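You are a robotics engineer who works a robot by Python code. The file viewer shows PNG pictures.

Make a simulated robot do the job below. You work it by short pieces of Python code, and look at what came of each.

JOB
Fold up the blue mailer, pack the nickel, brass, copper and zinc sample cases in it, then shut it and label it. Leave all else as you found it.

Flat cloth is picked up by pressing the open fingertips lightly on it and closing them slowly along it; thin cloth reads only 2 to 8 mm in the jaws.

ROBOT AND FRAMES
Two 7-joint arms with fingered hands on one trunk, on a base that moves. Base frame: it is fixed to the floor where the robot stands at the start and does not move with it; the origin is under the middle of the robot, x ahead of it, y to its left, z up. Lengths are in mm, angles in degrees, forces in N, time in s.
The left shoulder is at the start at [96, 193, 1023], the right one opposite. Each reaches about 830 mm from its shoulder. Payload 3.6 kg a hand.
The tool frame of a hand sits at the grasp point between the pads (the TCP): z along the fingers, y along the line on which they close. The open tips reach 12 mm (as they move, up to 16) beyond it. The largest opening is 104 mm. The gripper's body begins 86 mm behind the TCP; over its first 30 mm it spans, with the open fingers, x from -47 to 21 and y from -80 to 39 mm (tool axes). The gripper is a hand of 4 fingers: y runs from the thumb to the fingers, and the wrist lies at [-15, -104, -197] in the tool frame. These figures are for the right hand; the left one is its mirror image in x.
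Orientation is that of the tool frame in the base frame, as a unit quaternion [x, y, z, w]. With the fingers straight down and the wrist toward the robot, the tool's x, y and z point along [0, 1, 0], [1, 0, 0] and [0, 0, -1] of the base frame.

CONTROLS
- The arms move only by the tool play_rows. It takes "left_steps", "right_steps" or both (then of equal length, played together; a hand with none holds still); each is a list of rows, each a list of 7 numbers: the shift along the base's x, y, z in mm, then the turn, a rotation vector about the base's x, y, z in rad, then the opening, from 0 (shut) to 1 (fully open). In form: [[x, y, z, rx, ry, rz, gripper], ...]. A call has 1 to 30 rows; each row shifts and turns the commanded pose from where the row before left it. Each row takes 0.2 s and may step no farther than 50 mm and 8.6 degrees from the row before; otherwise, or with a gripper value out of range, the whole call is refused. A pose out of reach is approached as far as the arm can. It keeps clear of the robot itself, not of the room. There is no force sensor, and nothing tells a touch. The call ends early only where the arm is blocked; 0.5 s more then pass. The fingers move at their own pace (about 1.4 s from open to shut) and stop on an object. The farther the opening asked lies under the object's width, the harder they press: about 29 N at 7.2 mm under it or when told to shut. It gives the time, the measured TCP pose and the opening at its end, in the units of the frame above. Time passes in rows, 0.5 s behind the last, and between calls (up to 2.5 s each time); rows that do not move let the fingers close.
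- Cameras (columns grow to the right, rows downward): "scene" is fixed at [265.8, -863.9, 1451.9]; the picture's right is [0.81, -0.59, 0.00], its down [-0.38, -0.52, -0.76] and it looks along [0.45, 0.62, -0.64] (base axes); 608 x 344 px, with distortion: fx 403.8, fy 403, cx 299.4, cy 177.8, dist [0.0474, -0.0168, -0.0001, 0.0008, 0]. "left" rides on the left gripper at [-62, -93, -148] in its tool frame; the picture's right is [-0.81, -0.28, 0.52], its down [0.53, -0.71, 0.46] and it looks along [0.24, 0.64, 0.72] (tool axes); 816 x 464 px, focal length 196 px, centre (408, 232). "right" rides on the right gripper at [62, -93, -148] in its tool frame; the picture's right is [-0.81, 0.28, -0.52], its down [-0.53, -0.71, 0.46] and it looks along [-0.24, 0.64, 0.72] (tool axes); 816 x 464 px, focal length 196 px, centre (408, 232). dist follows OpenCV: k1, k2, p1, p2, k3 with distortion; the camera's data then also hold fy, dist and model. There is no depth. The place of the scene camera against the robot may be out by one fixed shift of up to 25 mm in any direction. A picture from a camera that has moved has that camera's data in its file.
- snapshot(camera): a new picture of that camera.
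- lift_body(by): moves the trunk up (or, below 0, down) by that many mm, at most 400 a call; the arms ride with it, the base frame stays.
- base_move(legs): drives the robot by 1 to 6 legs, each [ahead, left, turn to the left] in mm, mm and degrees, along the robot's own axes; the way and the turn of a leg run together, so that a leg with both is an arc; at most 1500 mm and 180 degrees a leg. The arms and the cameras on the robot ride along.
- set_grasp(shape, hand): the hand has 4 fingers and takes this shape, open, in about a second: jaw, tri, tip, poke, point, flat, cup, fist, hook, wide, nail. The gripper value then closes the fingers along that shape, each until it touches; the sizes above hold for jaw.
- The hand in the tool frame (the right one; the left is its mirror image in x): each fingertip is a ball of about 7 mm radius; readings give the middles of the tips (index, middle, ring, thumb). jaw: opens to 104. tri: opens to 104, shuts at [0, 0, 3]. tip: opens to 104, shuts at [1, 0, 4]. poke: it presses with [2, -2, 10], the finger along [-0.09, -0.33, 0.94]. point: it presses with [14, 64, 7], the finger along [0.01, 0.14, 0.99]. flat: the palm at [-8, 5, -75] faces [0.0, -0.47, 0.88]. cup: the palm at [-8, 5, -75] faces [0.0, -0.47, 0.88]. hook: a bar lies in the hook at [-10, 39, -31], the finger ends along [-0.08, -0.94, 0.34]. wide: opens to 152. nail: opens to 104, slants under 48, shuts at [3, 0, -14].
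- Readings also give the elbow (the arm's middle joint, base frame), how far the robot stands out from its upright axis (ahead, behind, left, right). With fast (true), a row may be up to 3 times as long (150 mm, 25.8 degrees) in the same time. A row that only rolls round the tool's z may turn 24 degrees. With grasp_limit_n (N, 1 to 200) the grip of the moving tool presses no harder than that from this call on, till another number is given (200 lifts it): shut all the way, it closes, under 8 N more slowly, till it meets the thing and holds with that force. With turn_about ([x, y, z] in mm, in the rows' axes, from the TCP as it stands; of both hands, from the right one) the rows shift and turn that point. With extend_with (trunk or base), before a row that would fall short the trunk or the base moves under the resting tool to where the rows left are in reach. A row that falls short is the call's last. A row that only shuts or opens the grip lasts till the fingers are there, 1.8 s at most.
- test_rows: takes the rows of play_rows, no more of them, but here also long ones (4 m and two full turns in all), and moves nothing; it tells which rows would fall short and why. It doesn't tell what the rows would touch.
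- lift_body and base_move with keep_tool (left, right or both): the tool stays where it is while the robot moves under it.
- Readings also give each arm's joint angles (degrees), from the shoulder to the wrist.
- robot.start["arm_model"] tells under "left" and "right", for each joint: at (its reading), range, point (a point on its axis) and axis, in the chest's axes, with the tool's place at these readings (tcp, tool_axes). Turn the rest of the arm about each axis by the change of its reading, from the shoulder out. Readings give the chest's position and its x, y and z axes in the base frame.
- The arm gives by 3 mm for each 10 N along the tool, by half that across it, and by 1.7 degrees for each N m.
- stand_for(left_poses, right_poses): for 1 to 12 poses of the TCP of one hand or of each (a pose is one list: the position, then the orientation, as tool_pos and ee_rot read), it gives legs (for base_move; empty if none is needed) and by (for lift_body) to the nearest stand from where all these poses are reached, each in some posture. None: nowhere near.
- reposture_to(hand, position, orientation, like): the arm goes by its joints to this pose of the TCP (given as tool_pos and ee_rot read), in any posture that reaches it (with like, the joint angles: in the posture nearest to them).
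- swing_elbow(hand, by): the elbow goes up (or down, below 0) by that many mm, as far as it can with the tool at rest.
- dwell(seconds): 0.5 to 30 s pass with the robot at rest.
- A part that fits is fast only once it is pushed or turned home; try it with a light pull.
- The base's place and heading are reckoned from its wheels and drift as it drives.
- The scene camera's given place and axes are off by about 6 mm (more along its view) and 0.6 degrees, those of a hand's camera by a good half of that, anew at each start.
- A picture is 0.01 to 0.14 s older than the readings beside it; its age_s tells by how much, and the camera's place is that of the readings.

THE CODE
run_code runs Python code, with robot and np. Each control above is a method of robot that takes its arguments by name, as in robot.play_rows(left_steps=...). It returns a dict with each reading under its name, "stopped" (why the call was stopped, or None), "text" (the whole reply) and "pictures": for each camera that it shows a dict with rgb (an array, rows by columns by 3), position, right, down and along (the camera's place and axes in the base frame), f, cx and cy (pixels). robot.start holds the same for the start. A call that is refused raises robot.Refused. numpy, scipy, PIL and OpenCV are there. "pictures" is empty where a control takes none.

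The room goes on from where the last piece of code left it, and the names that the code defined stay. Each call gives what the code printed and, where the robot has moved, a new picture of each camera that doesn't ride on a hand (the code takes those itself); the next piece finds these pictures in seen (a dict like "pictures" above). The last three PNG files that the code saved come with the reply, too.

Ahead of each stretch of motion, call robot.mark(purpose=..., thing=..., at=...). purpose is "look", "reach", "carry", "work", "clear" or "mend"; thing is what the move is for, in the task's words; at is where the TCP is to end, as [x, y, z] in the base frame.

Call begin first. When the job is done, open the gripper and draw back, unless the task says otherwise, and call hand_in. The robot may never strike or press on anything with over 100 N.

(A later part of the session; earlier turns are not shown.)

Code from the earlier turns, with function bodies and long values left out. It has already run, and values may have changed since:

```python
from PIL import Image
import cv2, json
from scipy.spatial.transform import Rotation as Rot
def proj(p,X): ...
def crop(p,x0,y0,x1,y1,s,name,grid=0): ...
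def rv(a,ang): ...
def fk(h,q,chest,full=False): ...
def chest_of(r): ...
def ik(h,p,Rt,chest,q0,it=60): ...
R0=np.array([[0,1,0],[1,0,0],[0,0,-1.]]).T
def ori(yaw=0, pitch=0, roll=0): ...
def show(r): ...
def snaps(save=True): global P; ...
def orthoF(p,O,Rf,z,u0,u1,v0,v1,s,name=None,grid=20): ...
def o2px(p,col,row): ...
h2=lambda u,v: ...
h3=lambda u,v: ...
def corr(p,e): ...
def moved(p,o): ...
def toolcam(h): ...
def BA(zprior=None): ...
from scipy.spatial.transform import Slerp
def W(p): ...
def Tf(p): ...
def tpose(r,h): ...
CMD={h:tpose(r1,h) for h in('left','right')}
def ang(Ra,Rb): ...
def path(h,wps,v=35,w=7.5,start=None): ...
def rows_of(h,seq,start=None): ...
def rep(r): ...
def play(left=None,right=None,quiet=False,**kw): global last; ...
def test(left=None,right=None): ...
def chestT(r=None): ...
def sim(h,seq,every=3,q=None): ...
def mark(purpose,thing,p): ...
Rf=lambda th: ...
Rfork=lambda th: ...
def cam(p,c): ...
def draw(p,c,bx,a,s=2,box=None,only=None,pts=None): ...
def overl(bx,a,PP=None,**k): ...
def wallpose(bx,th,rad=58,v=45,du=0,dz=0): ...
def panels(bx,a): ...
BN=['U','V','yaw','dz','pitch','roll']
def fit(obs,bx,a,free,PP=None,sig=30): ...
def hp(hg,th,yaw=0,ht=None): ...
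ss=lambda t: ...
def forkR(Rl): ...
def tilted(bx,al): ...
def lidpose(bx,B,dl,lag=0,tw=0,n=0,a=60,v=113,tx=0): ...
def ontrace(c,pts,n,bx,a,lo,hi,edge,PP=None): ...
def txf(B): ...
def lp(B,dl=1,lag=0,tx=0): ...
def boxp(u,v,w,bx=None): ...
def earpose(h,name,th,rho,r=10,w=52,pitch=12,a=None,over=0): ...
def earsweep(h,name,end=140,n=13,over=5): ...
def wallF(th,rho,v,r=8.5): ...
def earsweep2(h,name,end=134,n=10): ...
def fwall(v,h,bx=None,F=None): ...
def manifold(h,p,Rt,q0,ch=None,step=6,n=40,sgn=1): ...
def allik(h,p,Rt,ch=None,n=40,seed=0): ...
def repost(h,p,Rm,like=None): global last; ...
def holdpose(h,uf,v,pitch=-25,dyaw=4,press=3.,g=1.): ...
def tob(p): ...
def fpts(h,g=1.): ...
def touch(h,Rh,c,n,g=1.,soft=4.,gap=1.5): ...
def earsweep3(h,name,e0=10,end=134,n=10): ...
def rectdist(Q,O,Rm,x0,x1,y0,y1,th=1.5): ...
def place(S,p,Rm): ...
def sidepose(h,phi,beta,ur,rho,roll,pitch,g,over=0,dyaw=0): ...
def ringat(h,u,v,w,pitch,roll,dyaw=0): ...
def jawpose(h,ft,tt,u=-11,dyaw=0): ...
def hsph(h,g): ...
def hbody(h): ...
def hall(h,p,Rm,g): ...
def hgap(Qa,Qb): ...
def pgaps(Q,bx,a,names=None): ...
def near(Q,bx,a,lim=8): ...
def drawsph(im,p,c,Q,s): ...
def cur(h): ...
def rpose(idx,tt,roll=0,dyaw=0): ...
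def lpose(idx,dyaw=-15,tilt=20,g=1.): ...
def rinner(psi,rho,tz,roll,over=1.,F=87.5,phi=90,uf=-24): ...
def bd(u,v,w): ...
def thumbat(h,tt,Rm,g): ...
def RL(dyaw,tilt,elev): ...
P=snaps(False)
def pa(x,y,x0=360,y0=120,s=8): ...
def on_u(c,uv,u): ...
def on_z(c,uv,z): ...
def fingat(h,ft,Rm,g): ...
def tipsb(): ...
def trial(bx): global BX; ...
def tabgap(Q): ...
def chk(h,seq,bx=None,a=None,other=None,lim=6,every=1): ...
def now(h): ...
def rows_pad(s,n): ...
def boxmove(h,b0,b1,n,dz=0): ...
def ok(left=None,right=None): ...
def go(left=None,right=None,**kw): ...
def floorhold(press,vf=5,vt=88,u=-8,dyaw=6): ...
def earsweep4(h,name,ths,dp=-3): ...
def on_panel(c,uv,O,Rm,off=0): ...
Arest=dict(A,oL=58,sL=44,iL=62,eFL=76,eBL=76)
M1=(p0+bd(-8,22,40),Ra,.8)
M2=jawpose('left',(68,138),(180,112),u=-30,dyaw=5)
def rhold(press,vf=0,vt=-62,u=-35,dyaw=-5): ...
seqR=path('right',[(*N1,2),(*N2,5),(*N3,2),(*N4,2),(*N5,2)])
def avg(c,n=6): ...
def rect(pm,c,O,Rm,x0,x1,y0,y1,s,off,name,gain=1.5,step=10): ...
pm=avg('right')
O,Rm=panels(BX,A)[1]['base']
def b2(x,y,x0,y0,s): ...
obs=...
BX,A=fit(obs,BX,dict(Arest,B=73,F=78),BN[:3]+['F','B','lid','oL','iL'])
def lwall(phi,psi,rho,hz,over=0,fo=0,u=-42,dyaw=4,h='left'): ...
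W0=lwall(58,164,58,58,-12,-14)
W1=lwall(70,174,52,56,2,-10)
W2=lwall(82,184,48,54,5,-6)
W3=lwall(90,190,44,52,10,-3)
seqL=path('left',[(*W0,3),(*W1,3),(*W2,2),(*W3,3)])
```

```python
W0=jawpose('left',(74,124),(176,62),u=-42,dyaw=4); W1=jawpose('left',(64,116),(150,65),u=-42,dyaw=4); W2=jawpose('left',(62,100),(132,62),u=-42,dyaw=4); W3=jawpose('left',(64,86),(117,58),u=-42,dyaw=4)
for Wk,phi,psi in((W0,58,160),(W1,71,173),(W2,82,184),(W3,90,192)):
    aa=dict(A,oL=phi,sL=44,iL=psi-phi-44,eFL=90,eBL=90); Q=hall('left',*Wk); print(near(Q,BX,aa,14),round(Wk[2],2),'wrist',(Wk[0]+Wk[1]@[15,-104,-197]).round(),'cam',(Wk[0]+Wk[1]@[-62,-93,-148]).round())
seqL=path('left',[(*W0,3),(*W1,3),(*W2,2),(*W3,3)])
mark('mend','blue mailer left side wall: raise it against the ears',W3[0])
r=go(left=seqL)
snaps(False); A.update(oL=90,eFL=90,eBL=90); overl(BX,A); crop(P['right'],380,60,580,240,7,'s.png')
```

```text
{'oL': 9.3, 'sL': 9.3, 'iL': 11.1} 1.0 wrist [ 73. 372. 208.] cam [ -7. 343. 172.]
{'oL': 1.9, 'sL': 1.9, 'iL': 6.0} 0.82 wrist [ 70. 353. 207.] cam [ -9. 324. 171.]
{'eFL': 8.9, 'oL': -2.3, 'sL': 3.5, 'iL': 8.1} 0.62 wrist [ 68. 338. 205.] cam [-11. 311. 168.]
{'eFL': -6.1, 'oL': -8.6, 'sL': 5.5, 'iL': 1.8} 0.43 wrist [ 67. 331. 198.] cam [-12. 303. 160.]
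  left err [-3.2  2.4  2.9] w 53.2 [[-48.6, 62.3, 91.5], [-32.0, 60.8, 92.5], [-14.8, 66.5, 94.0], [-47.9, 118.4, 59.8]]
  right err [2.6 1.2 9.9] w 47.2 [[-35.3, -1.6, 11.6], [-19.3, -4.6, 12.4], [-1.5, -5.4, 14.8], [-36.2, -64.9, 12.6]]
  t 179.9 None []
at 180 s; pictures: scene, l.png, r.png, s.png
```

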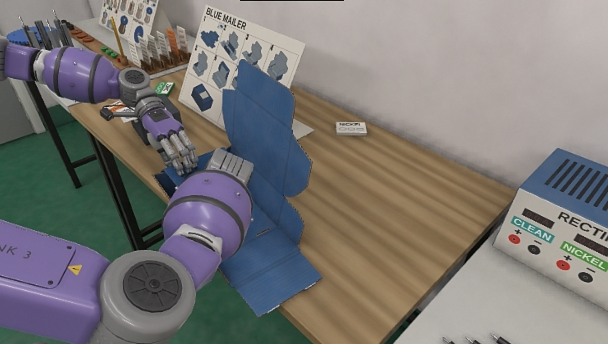

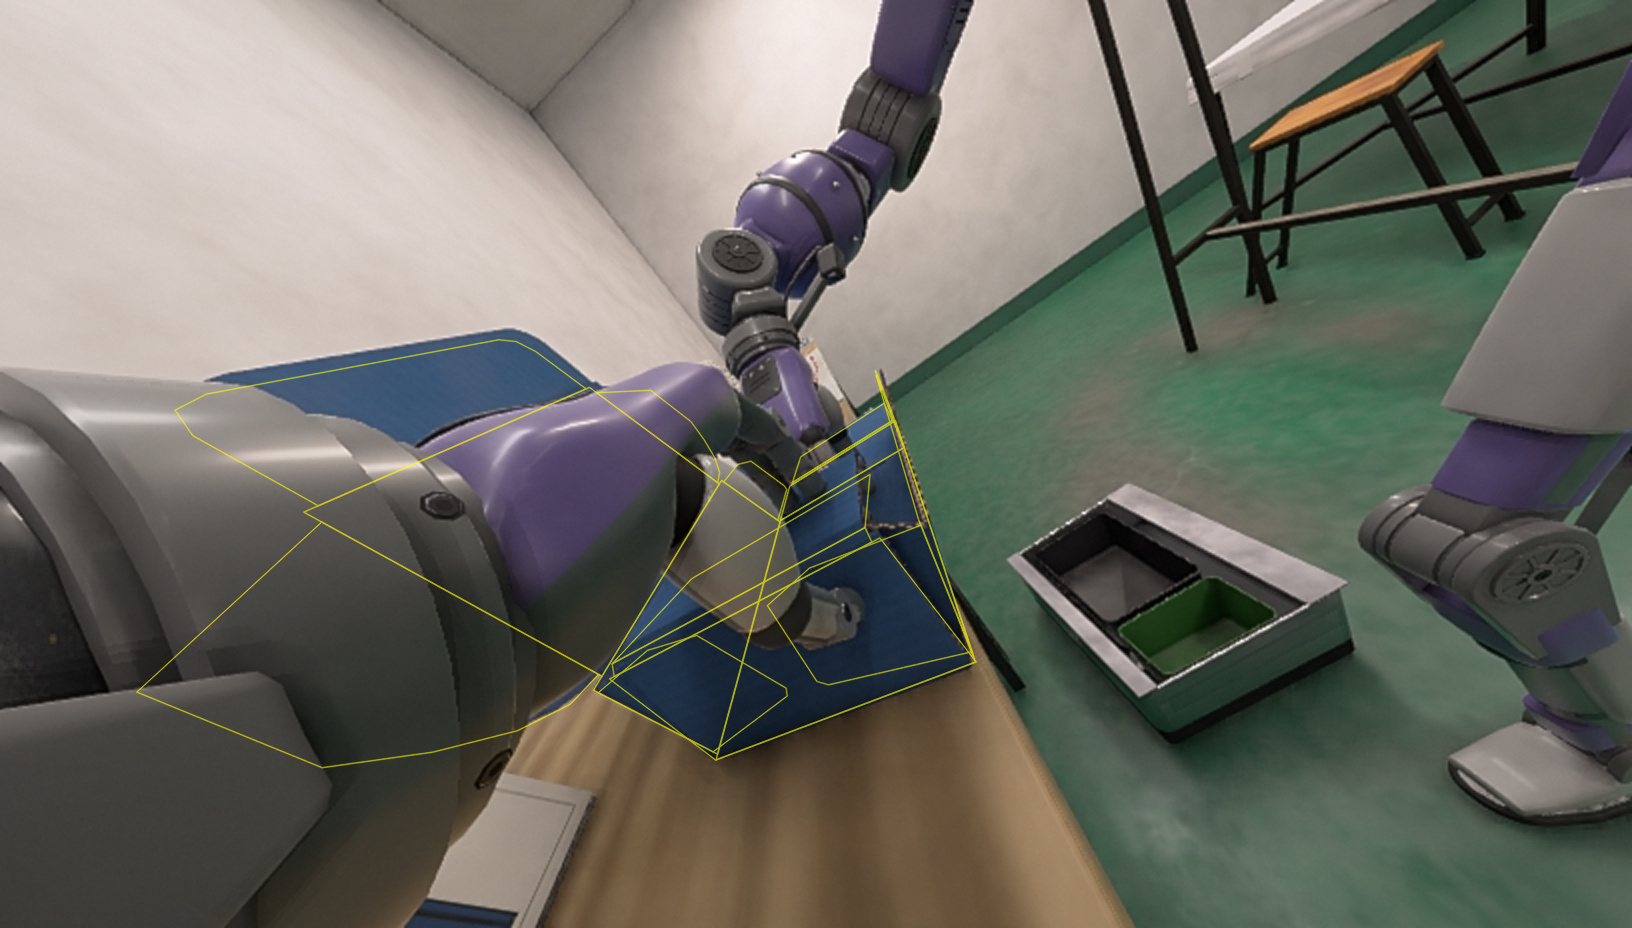

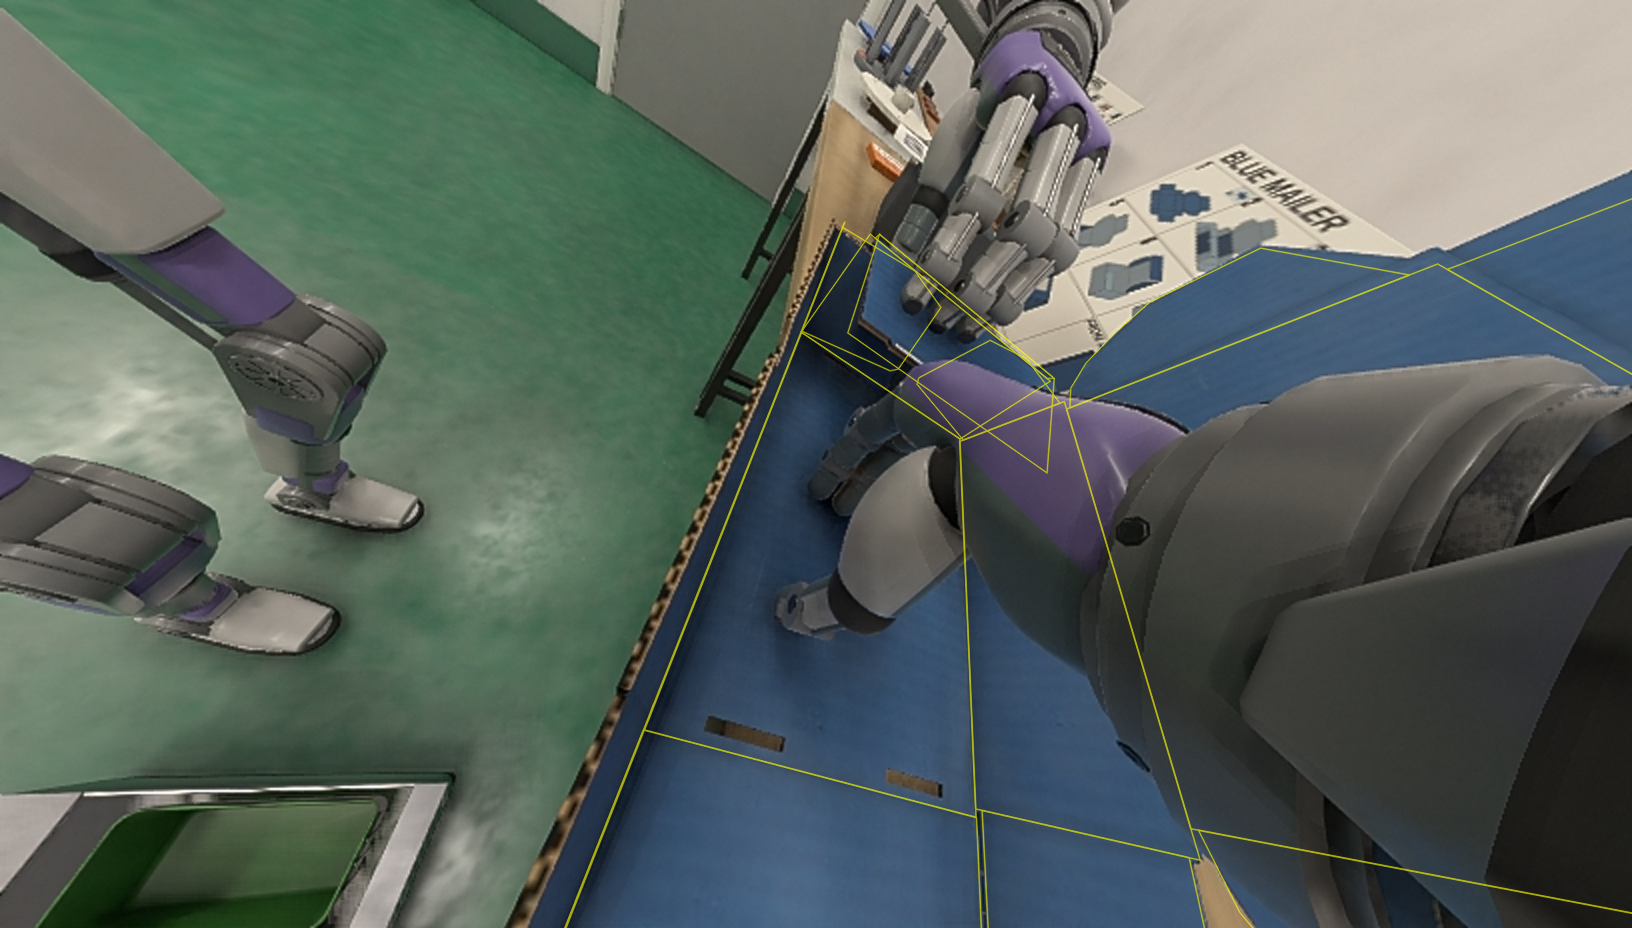

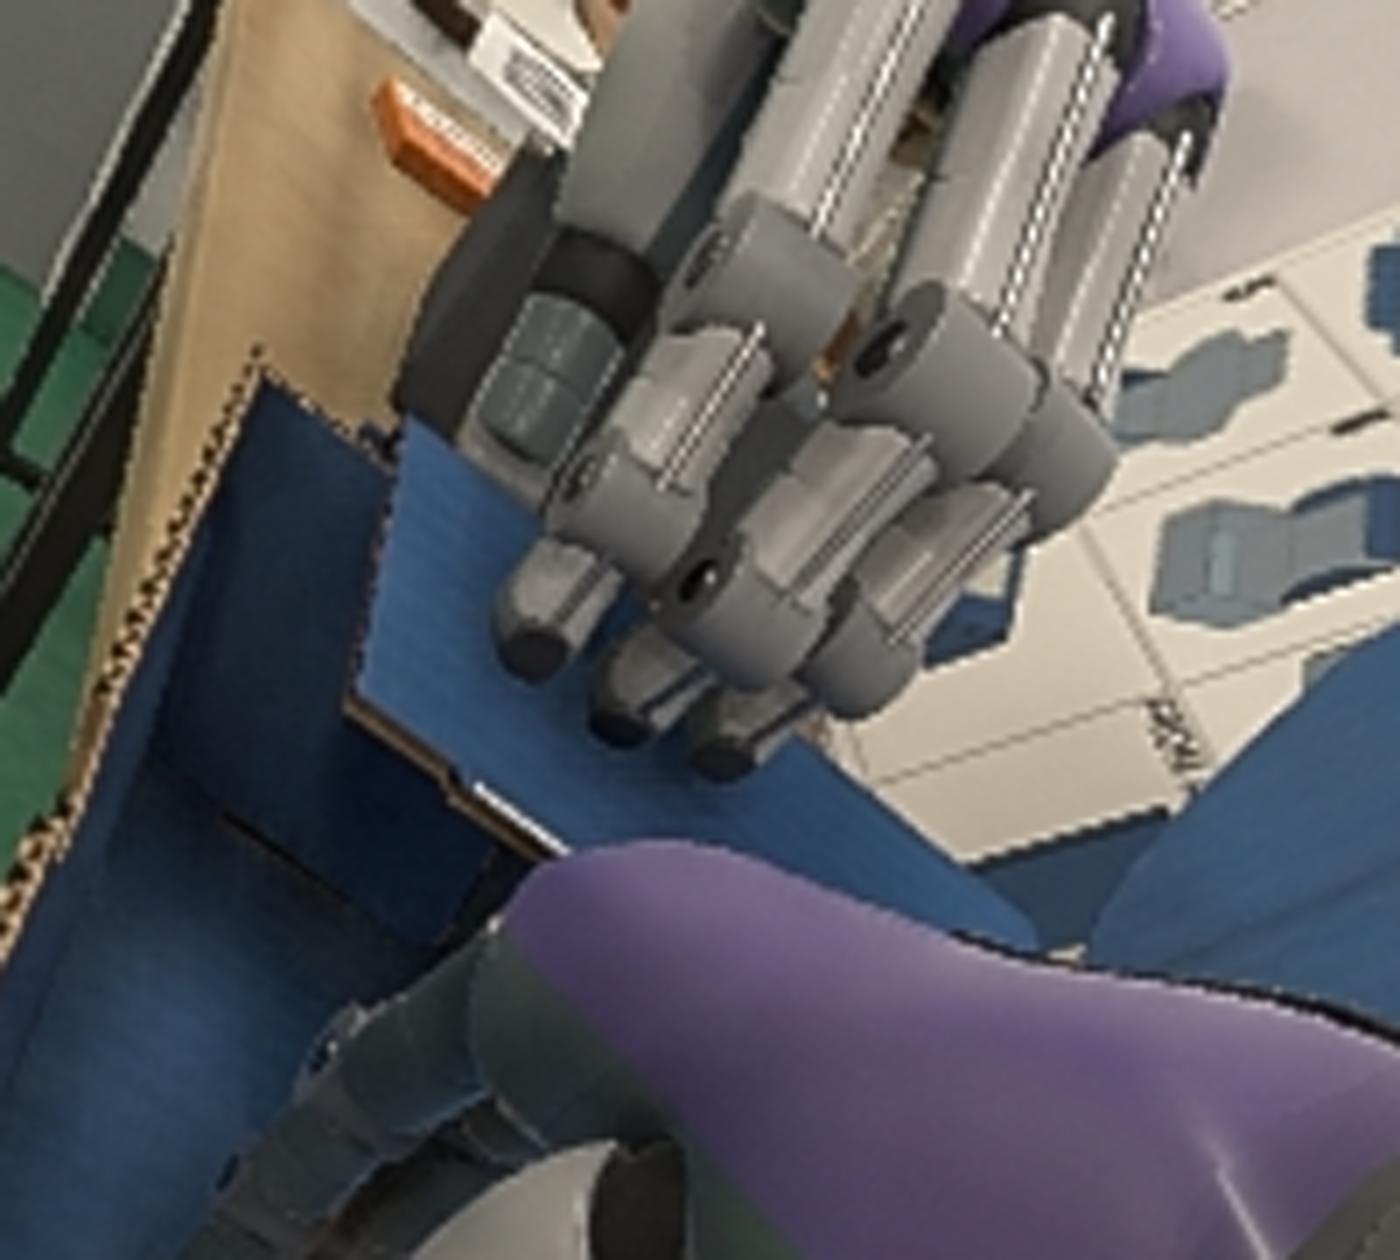

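```python
q=lambda x,y: b2(x,y,380,60,7)
obs=[('right','base',(-40.2,-111.3),(745,734)),('right','base',(40.2,-111.3),(913,783)),('right','F',2,q(262,368)),('right','iL',1,q(352,700)),('right','iL',0,q(408,420)),('right','iL',3,q(1033,930)),('right','oL',1,q(368,428)),
('right','lid',2,(1437,249)),('left','oL',2,(596,690)),('left','base',2,(717,758)),('left','base',1,(975,662)),('left','eFR',3,(881,372)),('left','F',2,(922,525))]
BX1,A1=fit(obs,BX,A,BN[:3]+['F','B','oL','iL'])
```

```text
fit [66.3, 49.7, -8.7, 1.5, 0.0, 0.0] {'F': 77.0, 'B': 77.5, 'lid': 1.7, 'oL': 91.8, 'wL': 0, 'eBL': 90, 'eFL': 90, 'sL': 44, 'iL': 47.8} res [0.5, 0.3, 4.2, 0.1, 2.2, 2.0, 4.0, 1.3, 11.7, 0.8, 0.4, 1.2, 3.3]
at 180 s; pictures: none, as the robot has not moved
```

```python
CMD['left']=(CMD['left'][0]+bd(-2.8,0,-1.4),CMD['left'][1]); BX=BX1; A=A1
X1=lwall(94,200,46,56,3,1); X2=lwall(94,222,38,55,4,2)
seqL=path('left',[(*X1,3),(*X2,3)])
mark('mend','blue mailer left inner wall: fold it down over the ears',X2[0])
r=go(left=seqL)
snaps(False); crop(P['right'],380,60,580,240,7,'s.png'); crop(P['left'],280,160,520,400,5,'l.png')
```

```text
94 200 thumb [-42. 119.  59.] fing [-42.  61.  77.] g 0.43 pitch 17 {'eFL': -4.0, 'oL': -3.0, 'iL': -1.0}
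94 222 thumb [-42. 118.  58.] fing [-42.  73.  64.] g 0.29 pitch 8 {'eFL': -5.0, 'oL': -4.0, 'iL': -2.0}
  left err [-0.3 -5.  20.9] w 49.9 [[-47.6, 56.5, 89.1], [-30.2, 55.0, 88.5], [-13.0, 64.5, 90.5], [-44.3, 116.6, 77.7]]
  right err [ 2.6  1.2 10.1] w 44.2 [[-35.1, -2.4, 10.9], [-19.0, -4.5, 12.9], [-1.2, -5.2, 15.3], [-35.1, -61.4, 12.8]]
  t 181.6 None []
at 182 s; pictures: scene, s.png, l.png
```

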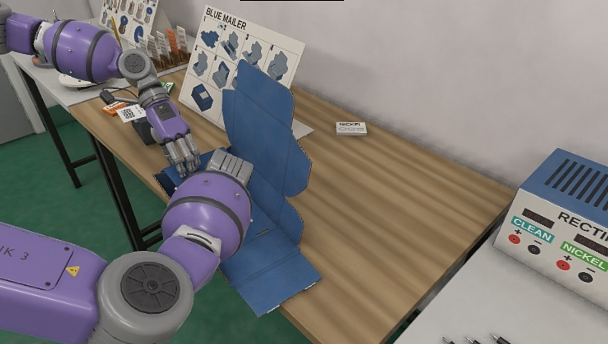

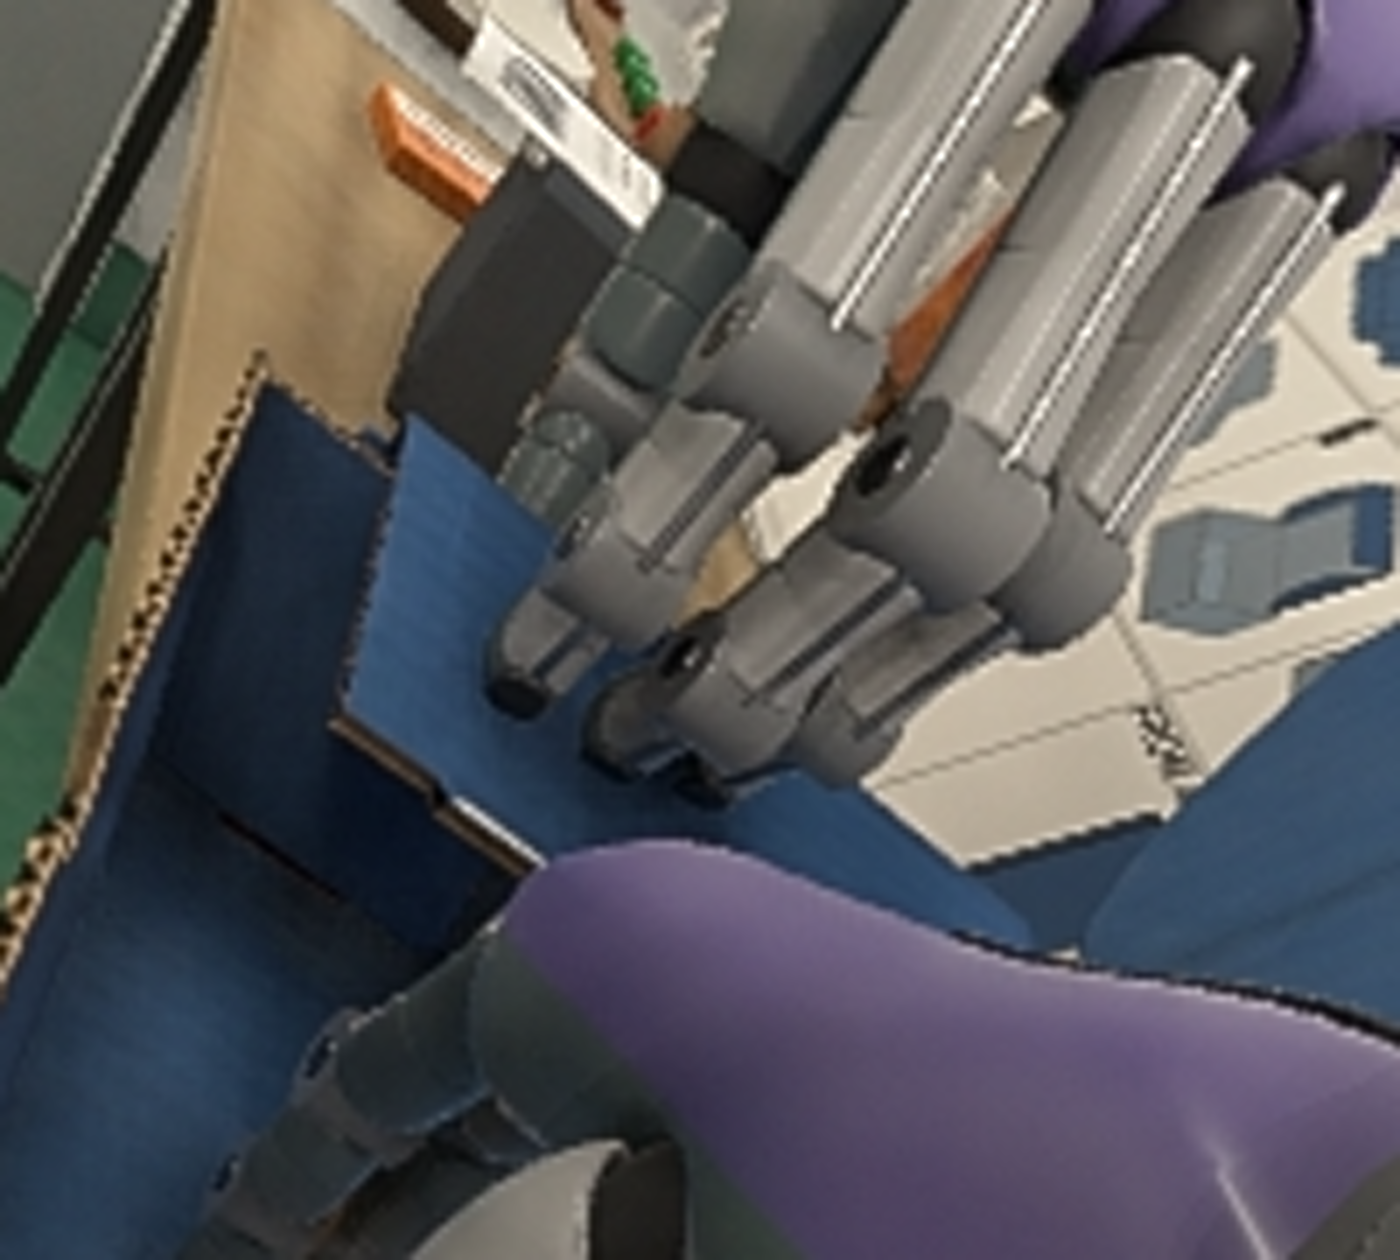

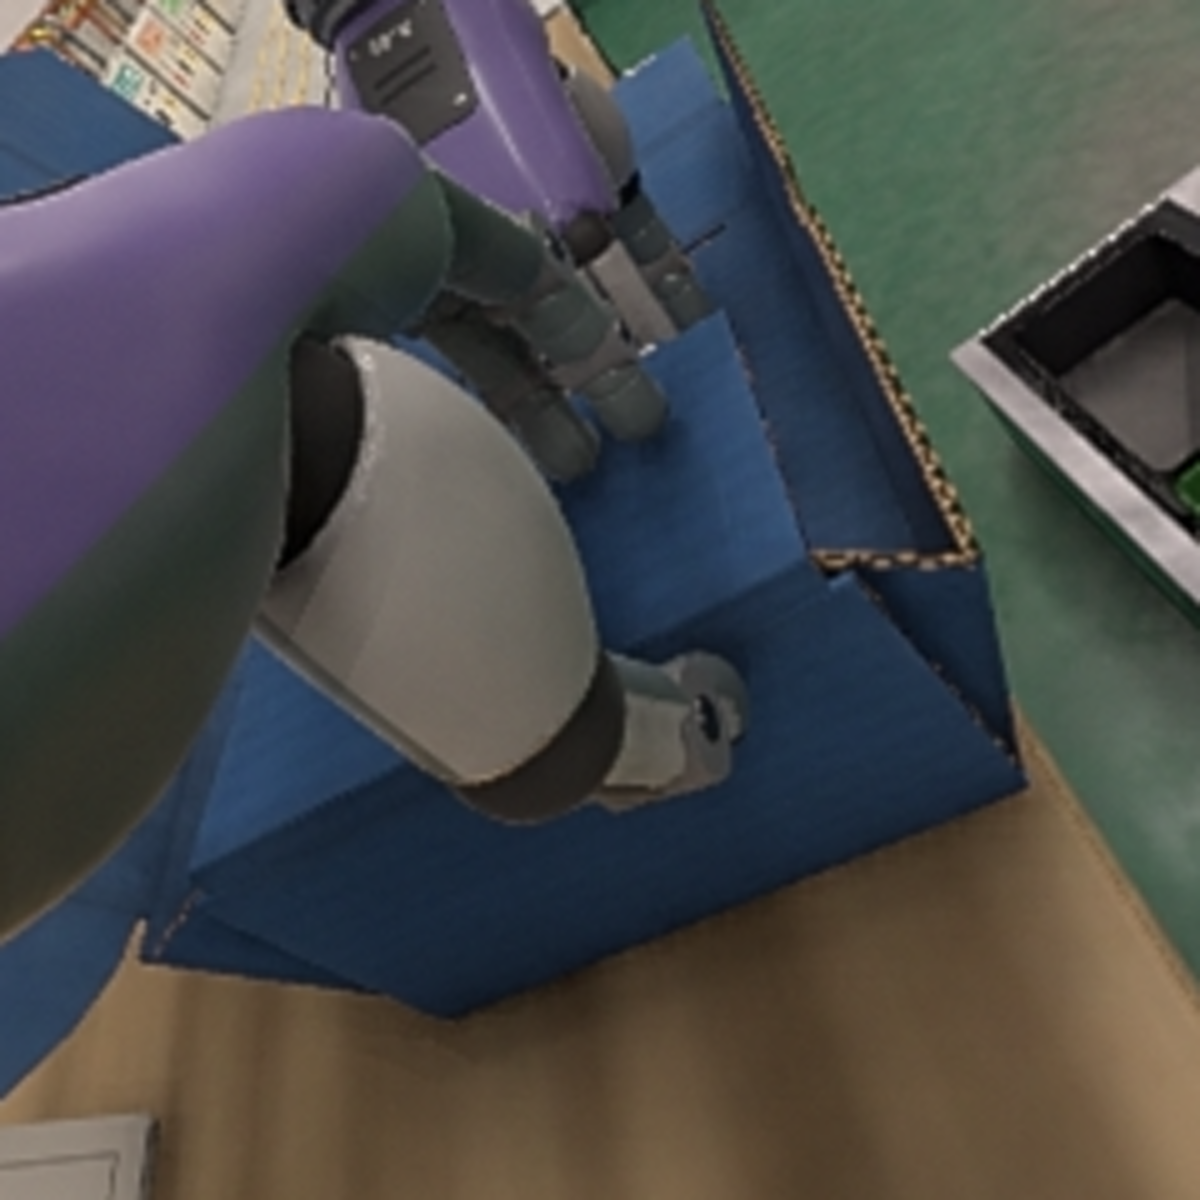

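```python
E1=jawpose('left',(64,81),(125,67),u=-42,dyaw=4)
mark('mend','blue mailer left side wall: ease the jam',E1[0])
r=go(left=path('left',[(*E1,3)]))
snaps(False); crop(P['right'],380,60,580,240,7,'s.png'); crop(P['left'],280,160,520,400,5,'l.png')
def RW(dyaw,tilt):
    """right hand pointing to +v, tilted down, closing along u"""
    return rv([0,0,1],BX[2]+dyaw)@rv([1,0,0],90-tilt)@R0
for tilt in (20,30,40):
    Rm=RW(0,tilt); print(tilt,[(a.round().tolist(),round(b),c.round().tolist()) for a,b,c in allik('right',boxp(0,-100,55),Rm,n=12)][:3])
```

```text
left err [ 0.1 -0.3  7.6] w 47.3 [[-46.0, 61.6, 89.2], [-28.7, 61.7, 90.3], [-12.8, 69.6, 91.8], [-43.1, 117.4, 76.9]]
  right err [ 1.3  1.5 10.6] w 45.3 [[-37.0, -2.3, 11.6], [-20.5, -4.2, 13.3], [-2.7, -4.7, 15.7], [-34.8, -63.2, 13.5]]
  t 182.7 None []
20 [([73.0, 60.0, -95.0, 86.0, 50.0, 25.0, 92.0], 52, [-272.0, -320.0, 302.0]), ([78.0, 59.0, -103.0, 86.0, -124.0, -28.0, -92.0], 40, [-262.0, -319.0, 312.0]), ([26.0, 16.0, 11.0, 86.0, 84.0, -57.0, 1.0], 39, [-361.0, -152.0, 125.0])]
30 [([29.0, 43.0, -20.0, 93.0, 92.0, -30.0, 14.0], 51, [-358.0, -268.0, 189.0]), ([79.0, 62.0, -99.0, 93.0, -118.0, -14.0, -104.0], 46, [-270.0, -328.0, 323.0]), ([25.0, 19.0, 7.0, 93.0, 73.0, -55.0, 9.0], 42, [-365.0, -167.0, 129.0])]
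40 [([34.0, 50.0, -29.0, 99.0, 71.0, -28.0, 37.0], 45, [-344.0, -292.0, 218.0]), ([70.0, 64.0, -83.0, 99.0, 31.0, -4.0, 98.0], 45, [-286.0, -332.0, 313.0]), ([26.0, 21.0, 3.0, 99.0, 60.0, -56.0, 18.0], 44, [-363.0, -178.0, 134.0])]
at 183 s; pictures: scene, s.png, l.png
```

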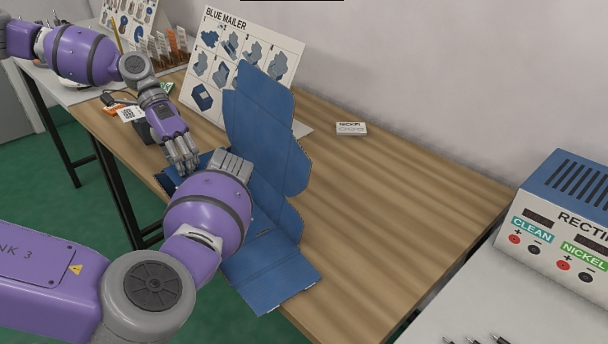

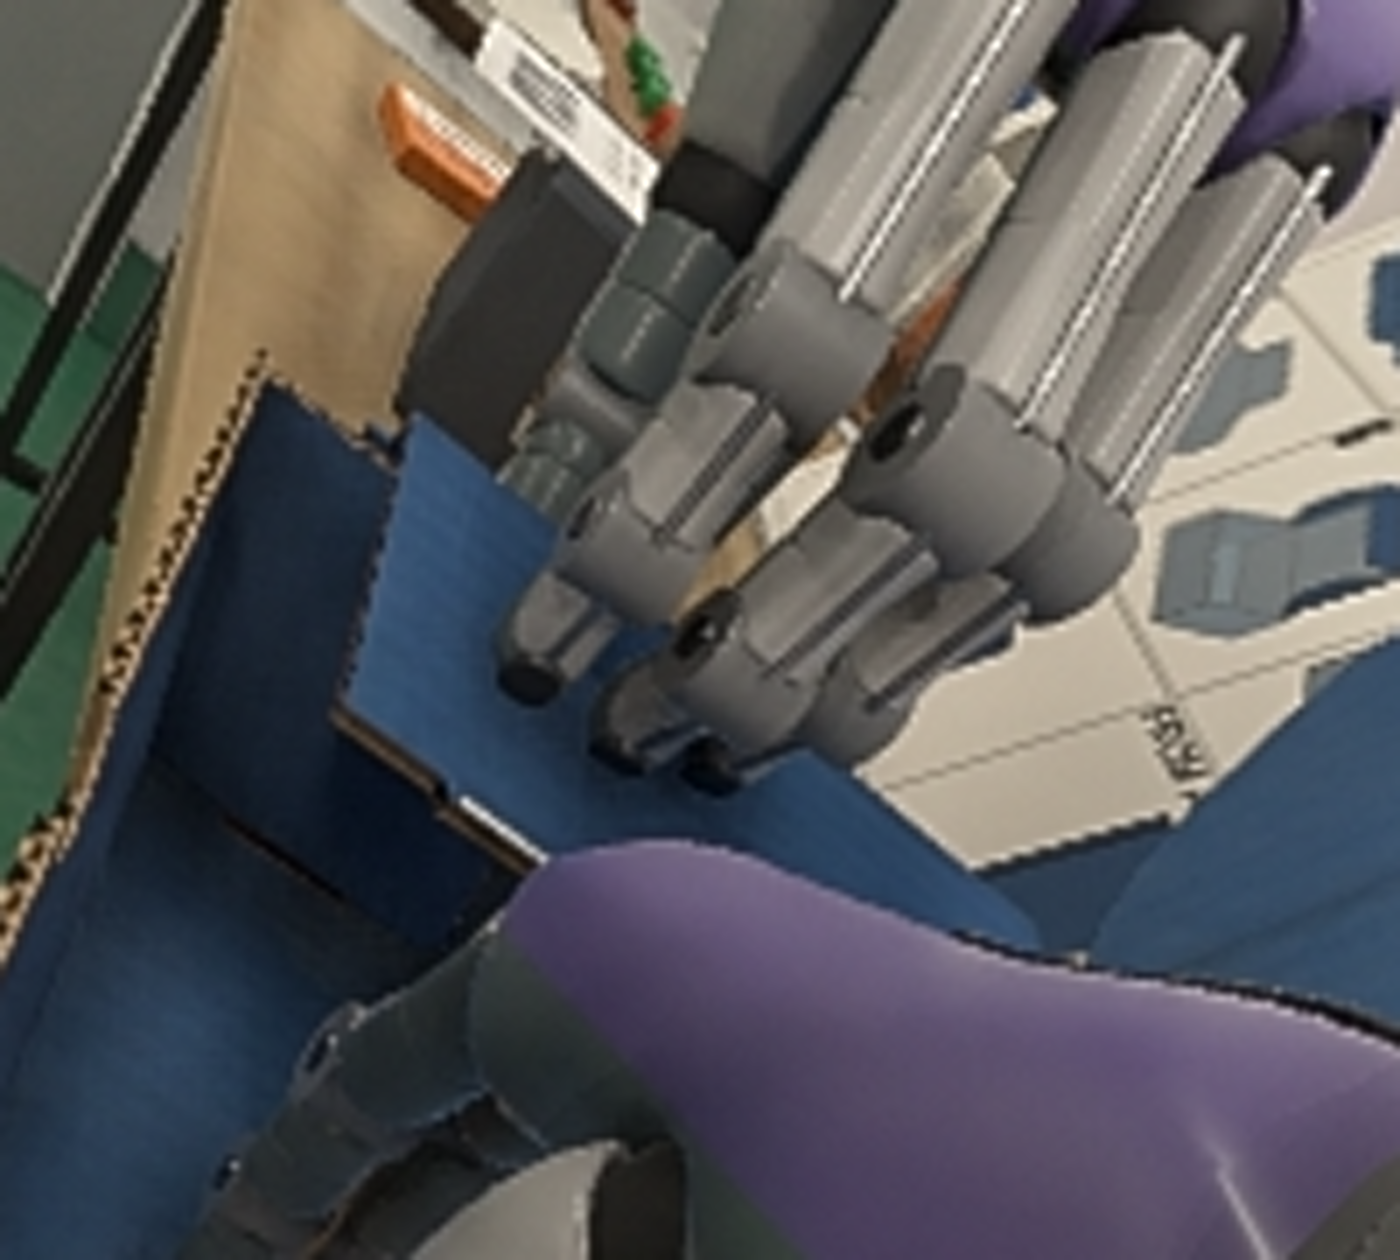

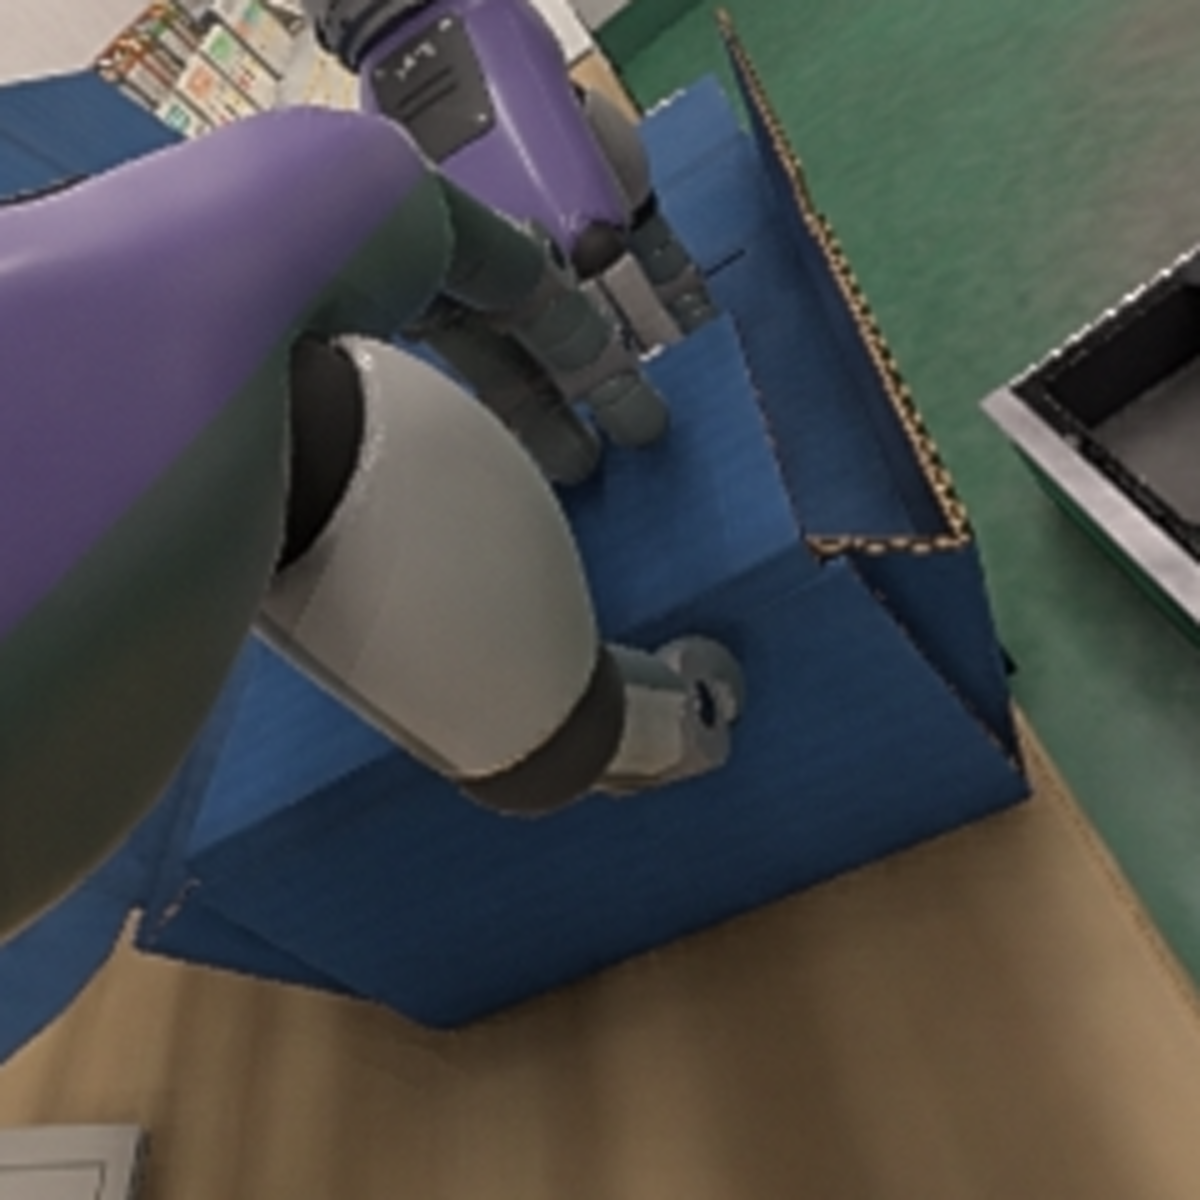

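```python
A.update(oL=96,iL=50,eFL=112,eBL=112,F=76.5,B=75)
pr,Rr_,gr=now('right'); Rp=RW(8,30); pp=boxp(25,-222,60)
Rmid=Slerp([0,1],Rot.from_matrix([Rr_,Rp]))([.12,.55]).as_matrix()
seqR=path('right',[(pr+bd(5,-15,60),Rr_,gr,2),(boxp(-10,-95,112),Rmid[0],.6,2),(boxp(10,-200,105),Rmid[1],.9,5),(pp,Rp,1.,6)])
chk('right',seqR,other=now('left'),lim=12); sim('right',seqR,3)
mark('mend','blue mailer: span both long walls',pp)
r=go(right=seqR)
last=robot.set_grasp(shape='wide',hand='right'); print(last['right_fingertips'],last['right_gripper_width']); tipsb()
snaps()
```

```text
right 0 [27. 16. 37.] [71, 42, -62, 91, 84, -58, -43] e 0 0 mg 53 el [-216. -258.  264.] wr [ 17. -88. 235.]
   right 3 [ 42. -43. 112.] [72, 50, -53, 91, 96, -65, -41] e 0 0 mg 50 el [-231. -290.  293.] wr [  31. -166.  298.]
   right 6 [  45. -118.  109.] [61, 53, -37, 79, 108, -67, -41] e 0 0 mg 48 el [-268. -305.  277.] wr [  20. -276.  266.]
   right 9 [  47. -156.  102.] [49, 49, -19, 72, 108, -70, -32] e 0 0 mg 45 el [-291. -295.  245.] wr [  -4. -334.  227.]
   right 12 [  53. -170.   80.] [41, 42, -5, 68, 104, -69, -20] e 0 0 mg 46 el [-307. -271.  209.] wr [ -31. -352.  180.]
   right 14 [  58. -173.   60.] [37, 36, 3, 66, 100, -66, -12] e 0 0 mg 49 el [-318. -251.  186.] wr [ -49. -351.  146.]
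  left err [ 1.5 -4.6  9. ] w 47.3 [[-44.9, 60.8, 91.4], [-27.6, 60.1, 90.3], [-12.0, 62.1, 94.9], [-42.7, 120.8, 74.9]]
  right err [ 0.4  1.1 -0.4] w 98.1 [[78.7, -207.2, 63.5], [84.5, -215.1, 48.4], [86.9, -227.0, 35.7], [-33.8, -227.1, 58.3]]
  t 186.8 None []
[[5.9, 81.9, -14.0], [-11.6, 82.1, -11.4], [-28.4, 78.9, -14.7], [0.4, -83.0, -14.5]] 149.6
  left err [ 1.5 -4.9  8.6] w 47.6 [[-44.9, 60.5, 91.0], [-28.0, 60.8, 90.5], [-12.0, 61.8, 94.5], [-42.7, 120.5, 74.5]]
  right err [ 0.3  1.1 -0.5] w 149.6 [[107.7, -218.8, 71.8], [108.8, -225.3, 55.4], [107.2, -237.0, 42.5], [-55.2, -244.4, 67.0]]
  t 187.7 None []
at 188 s; pictures: scene, s.png, l.png, r.png
```

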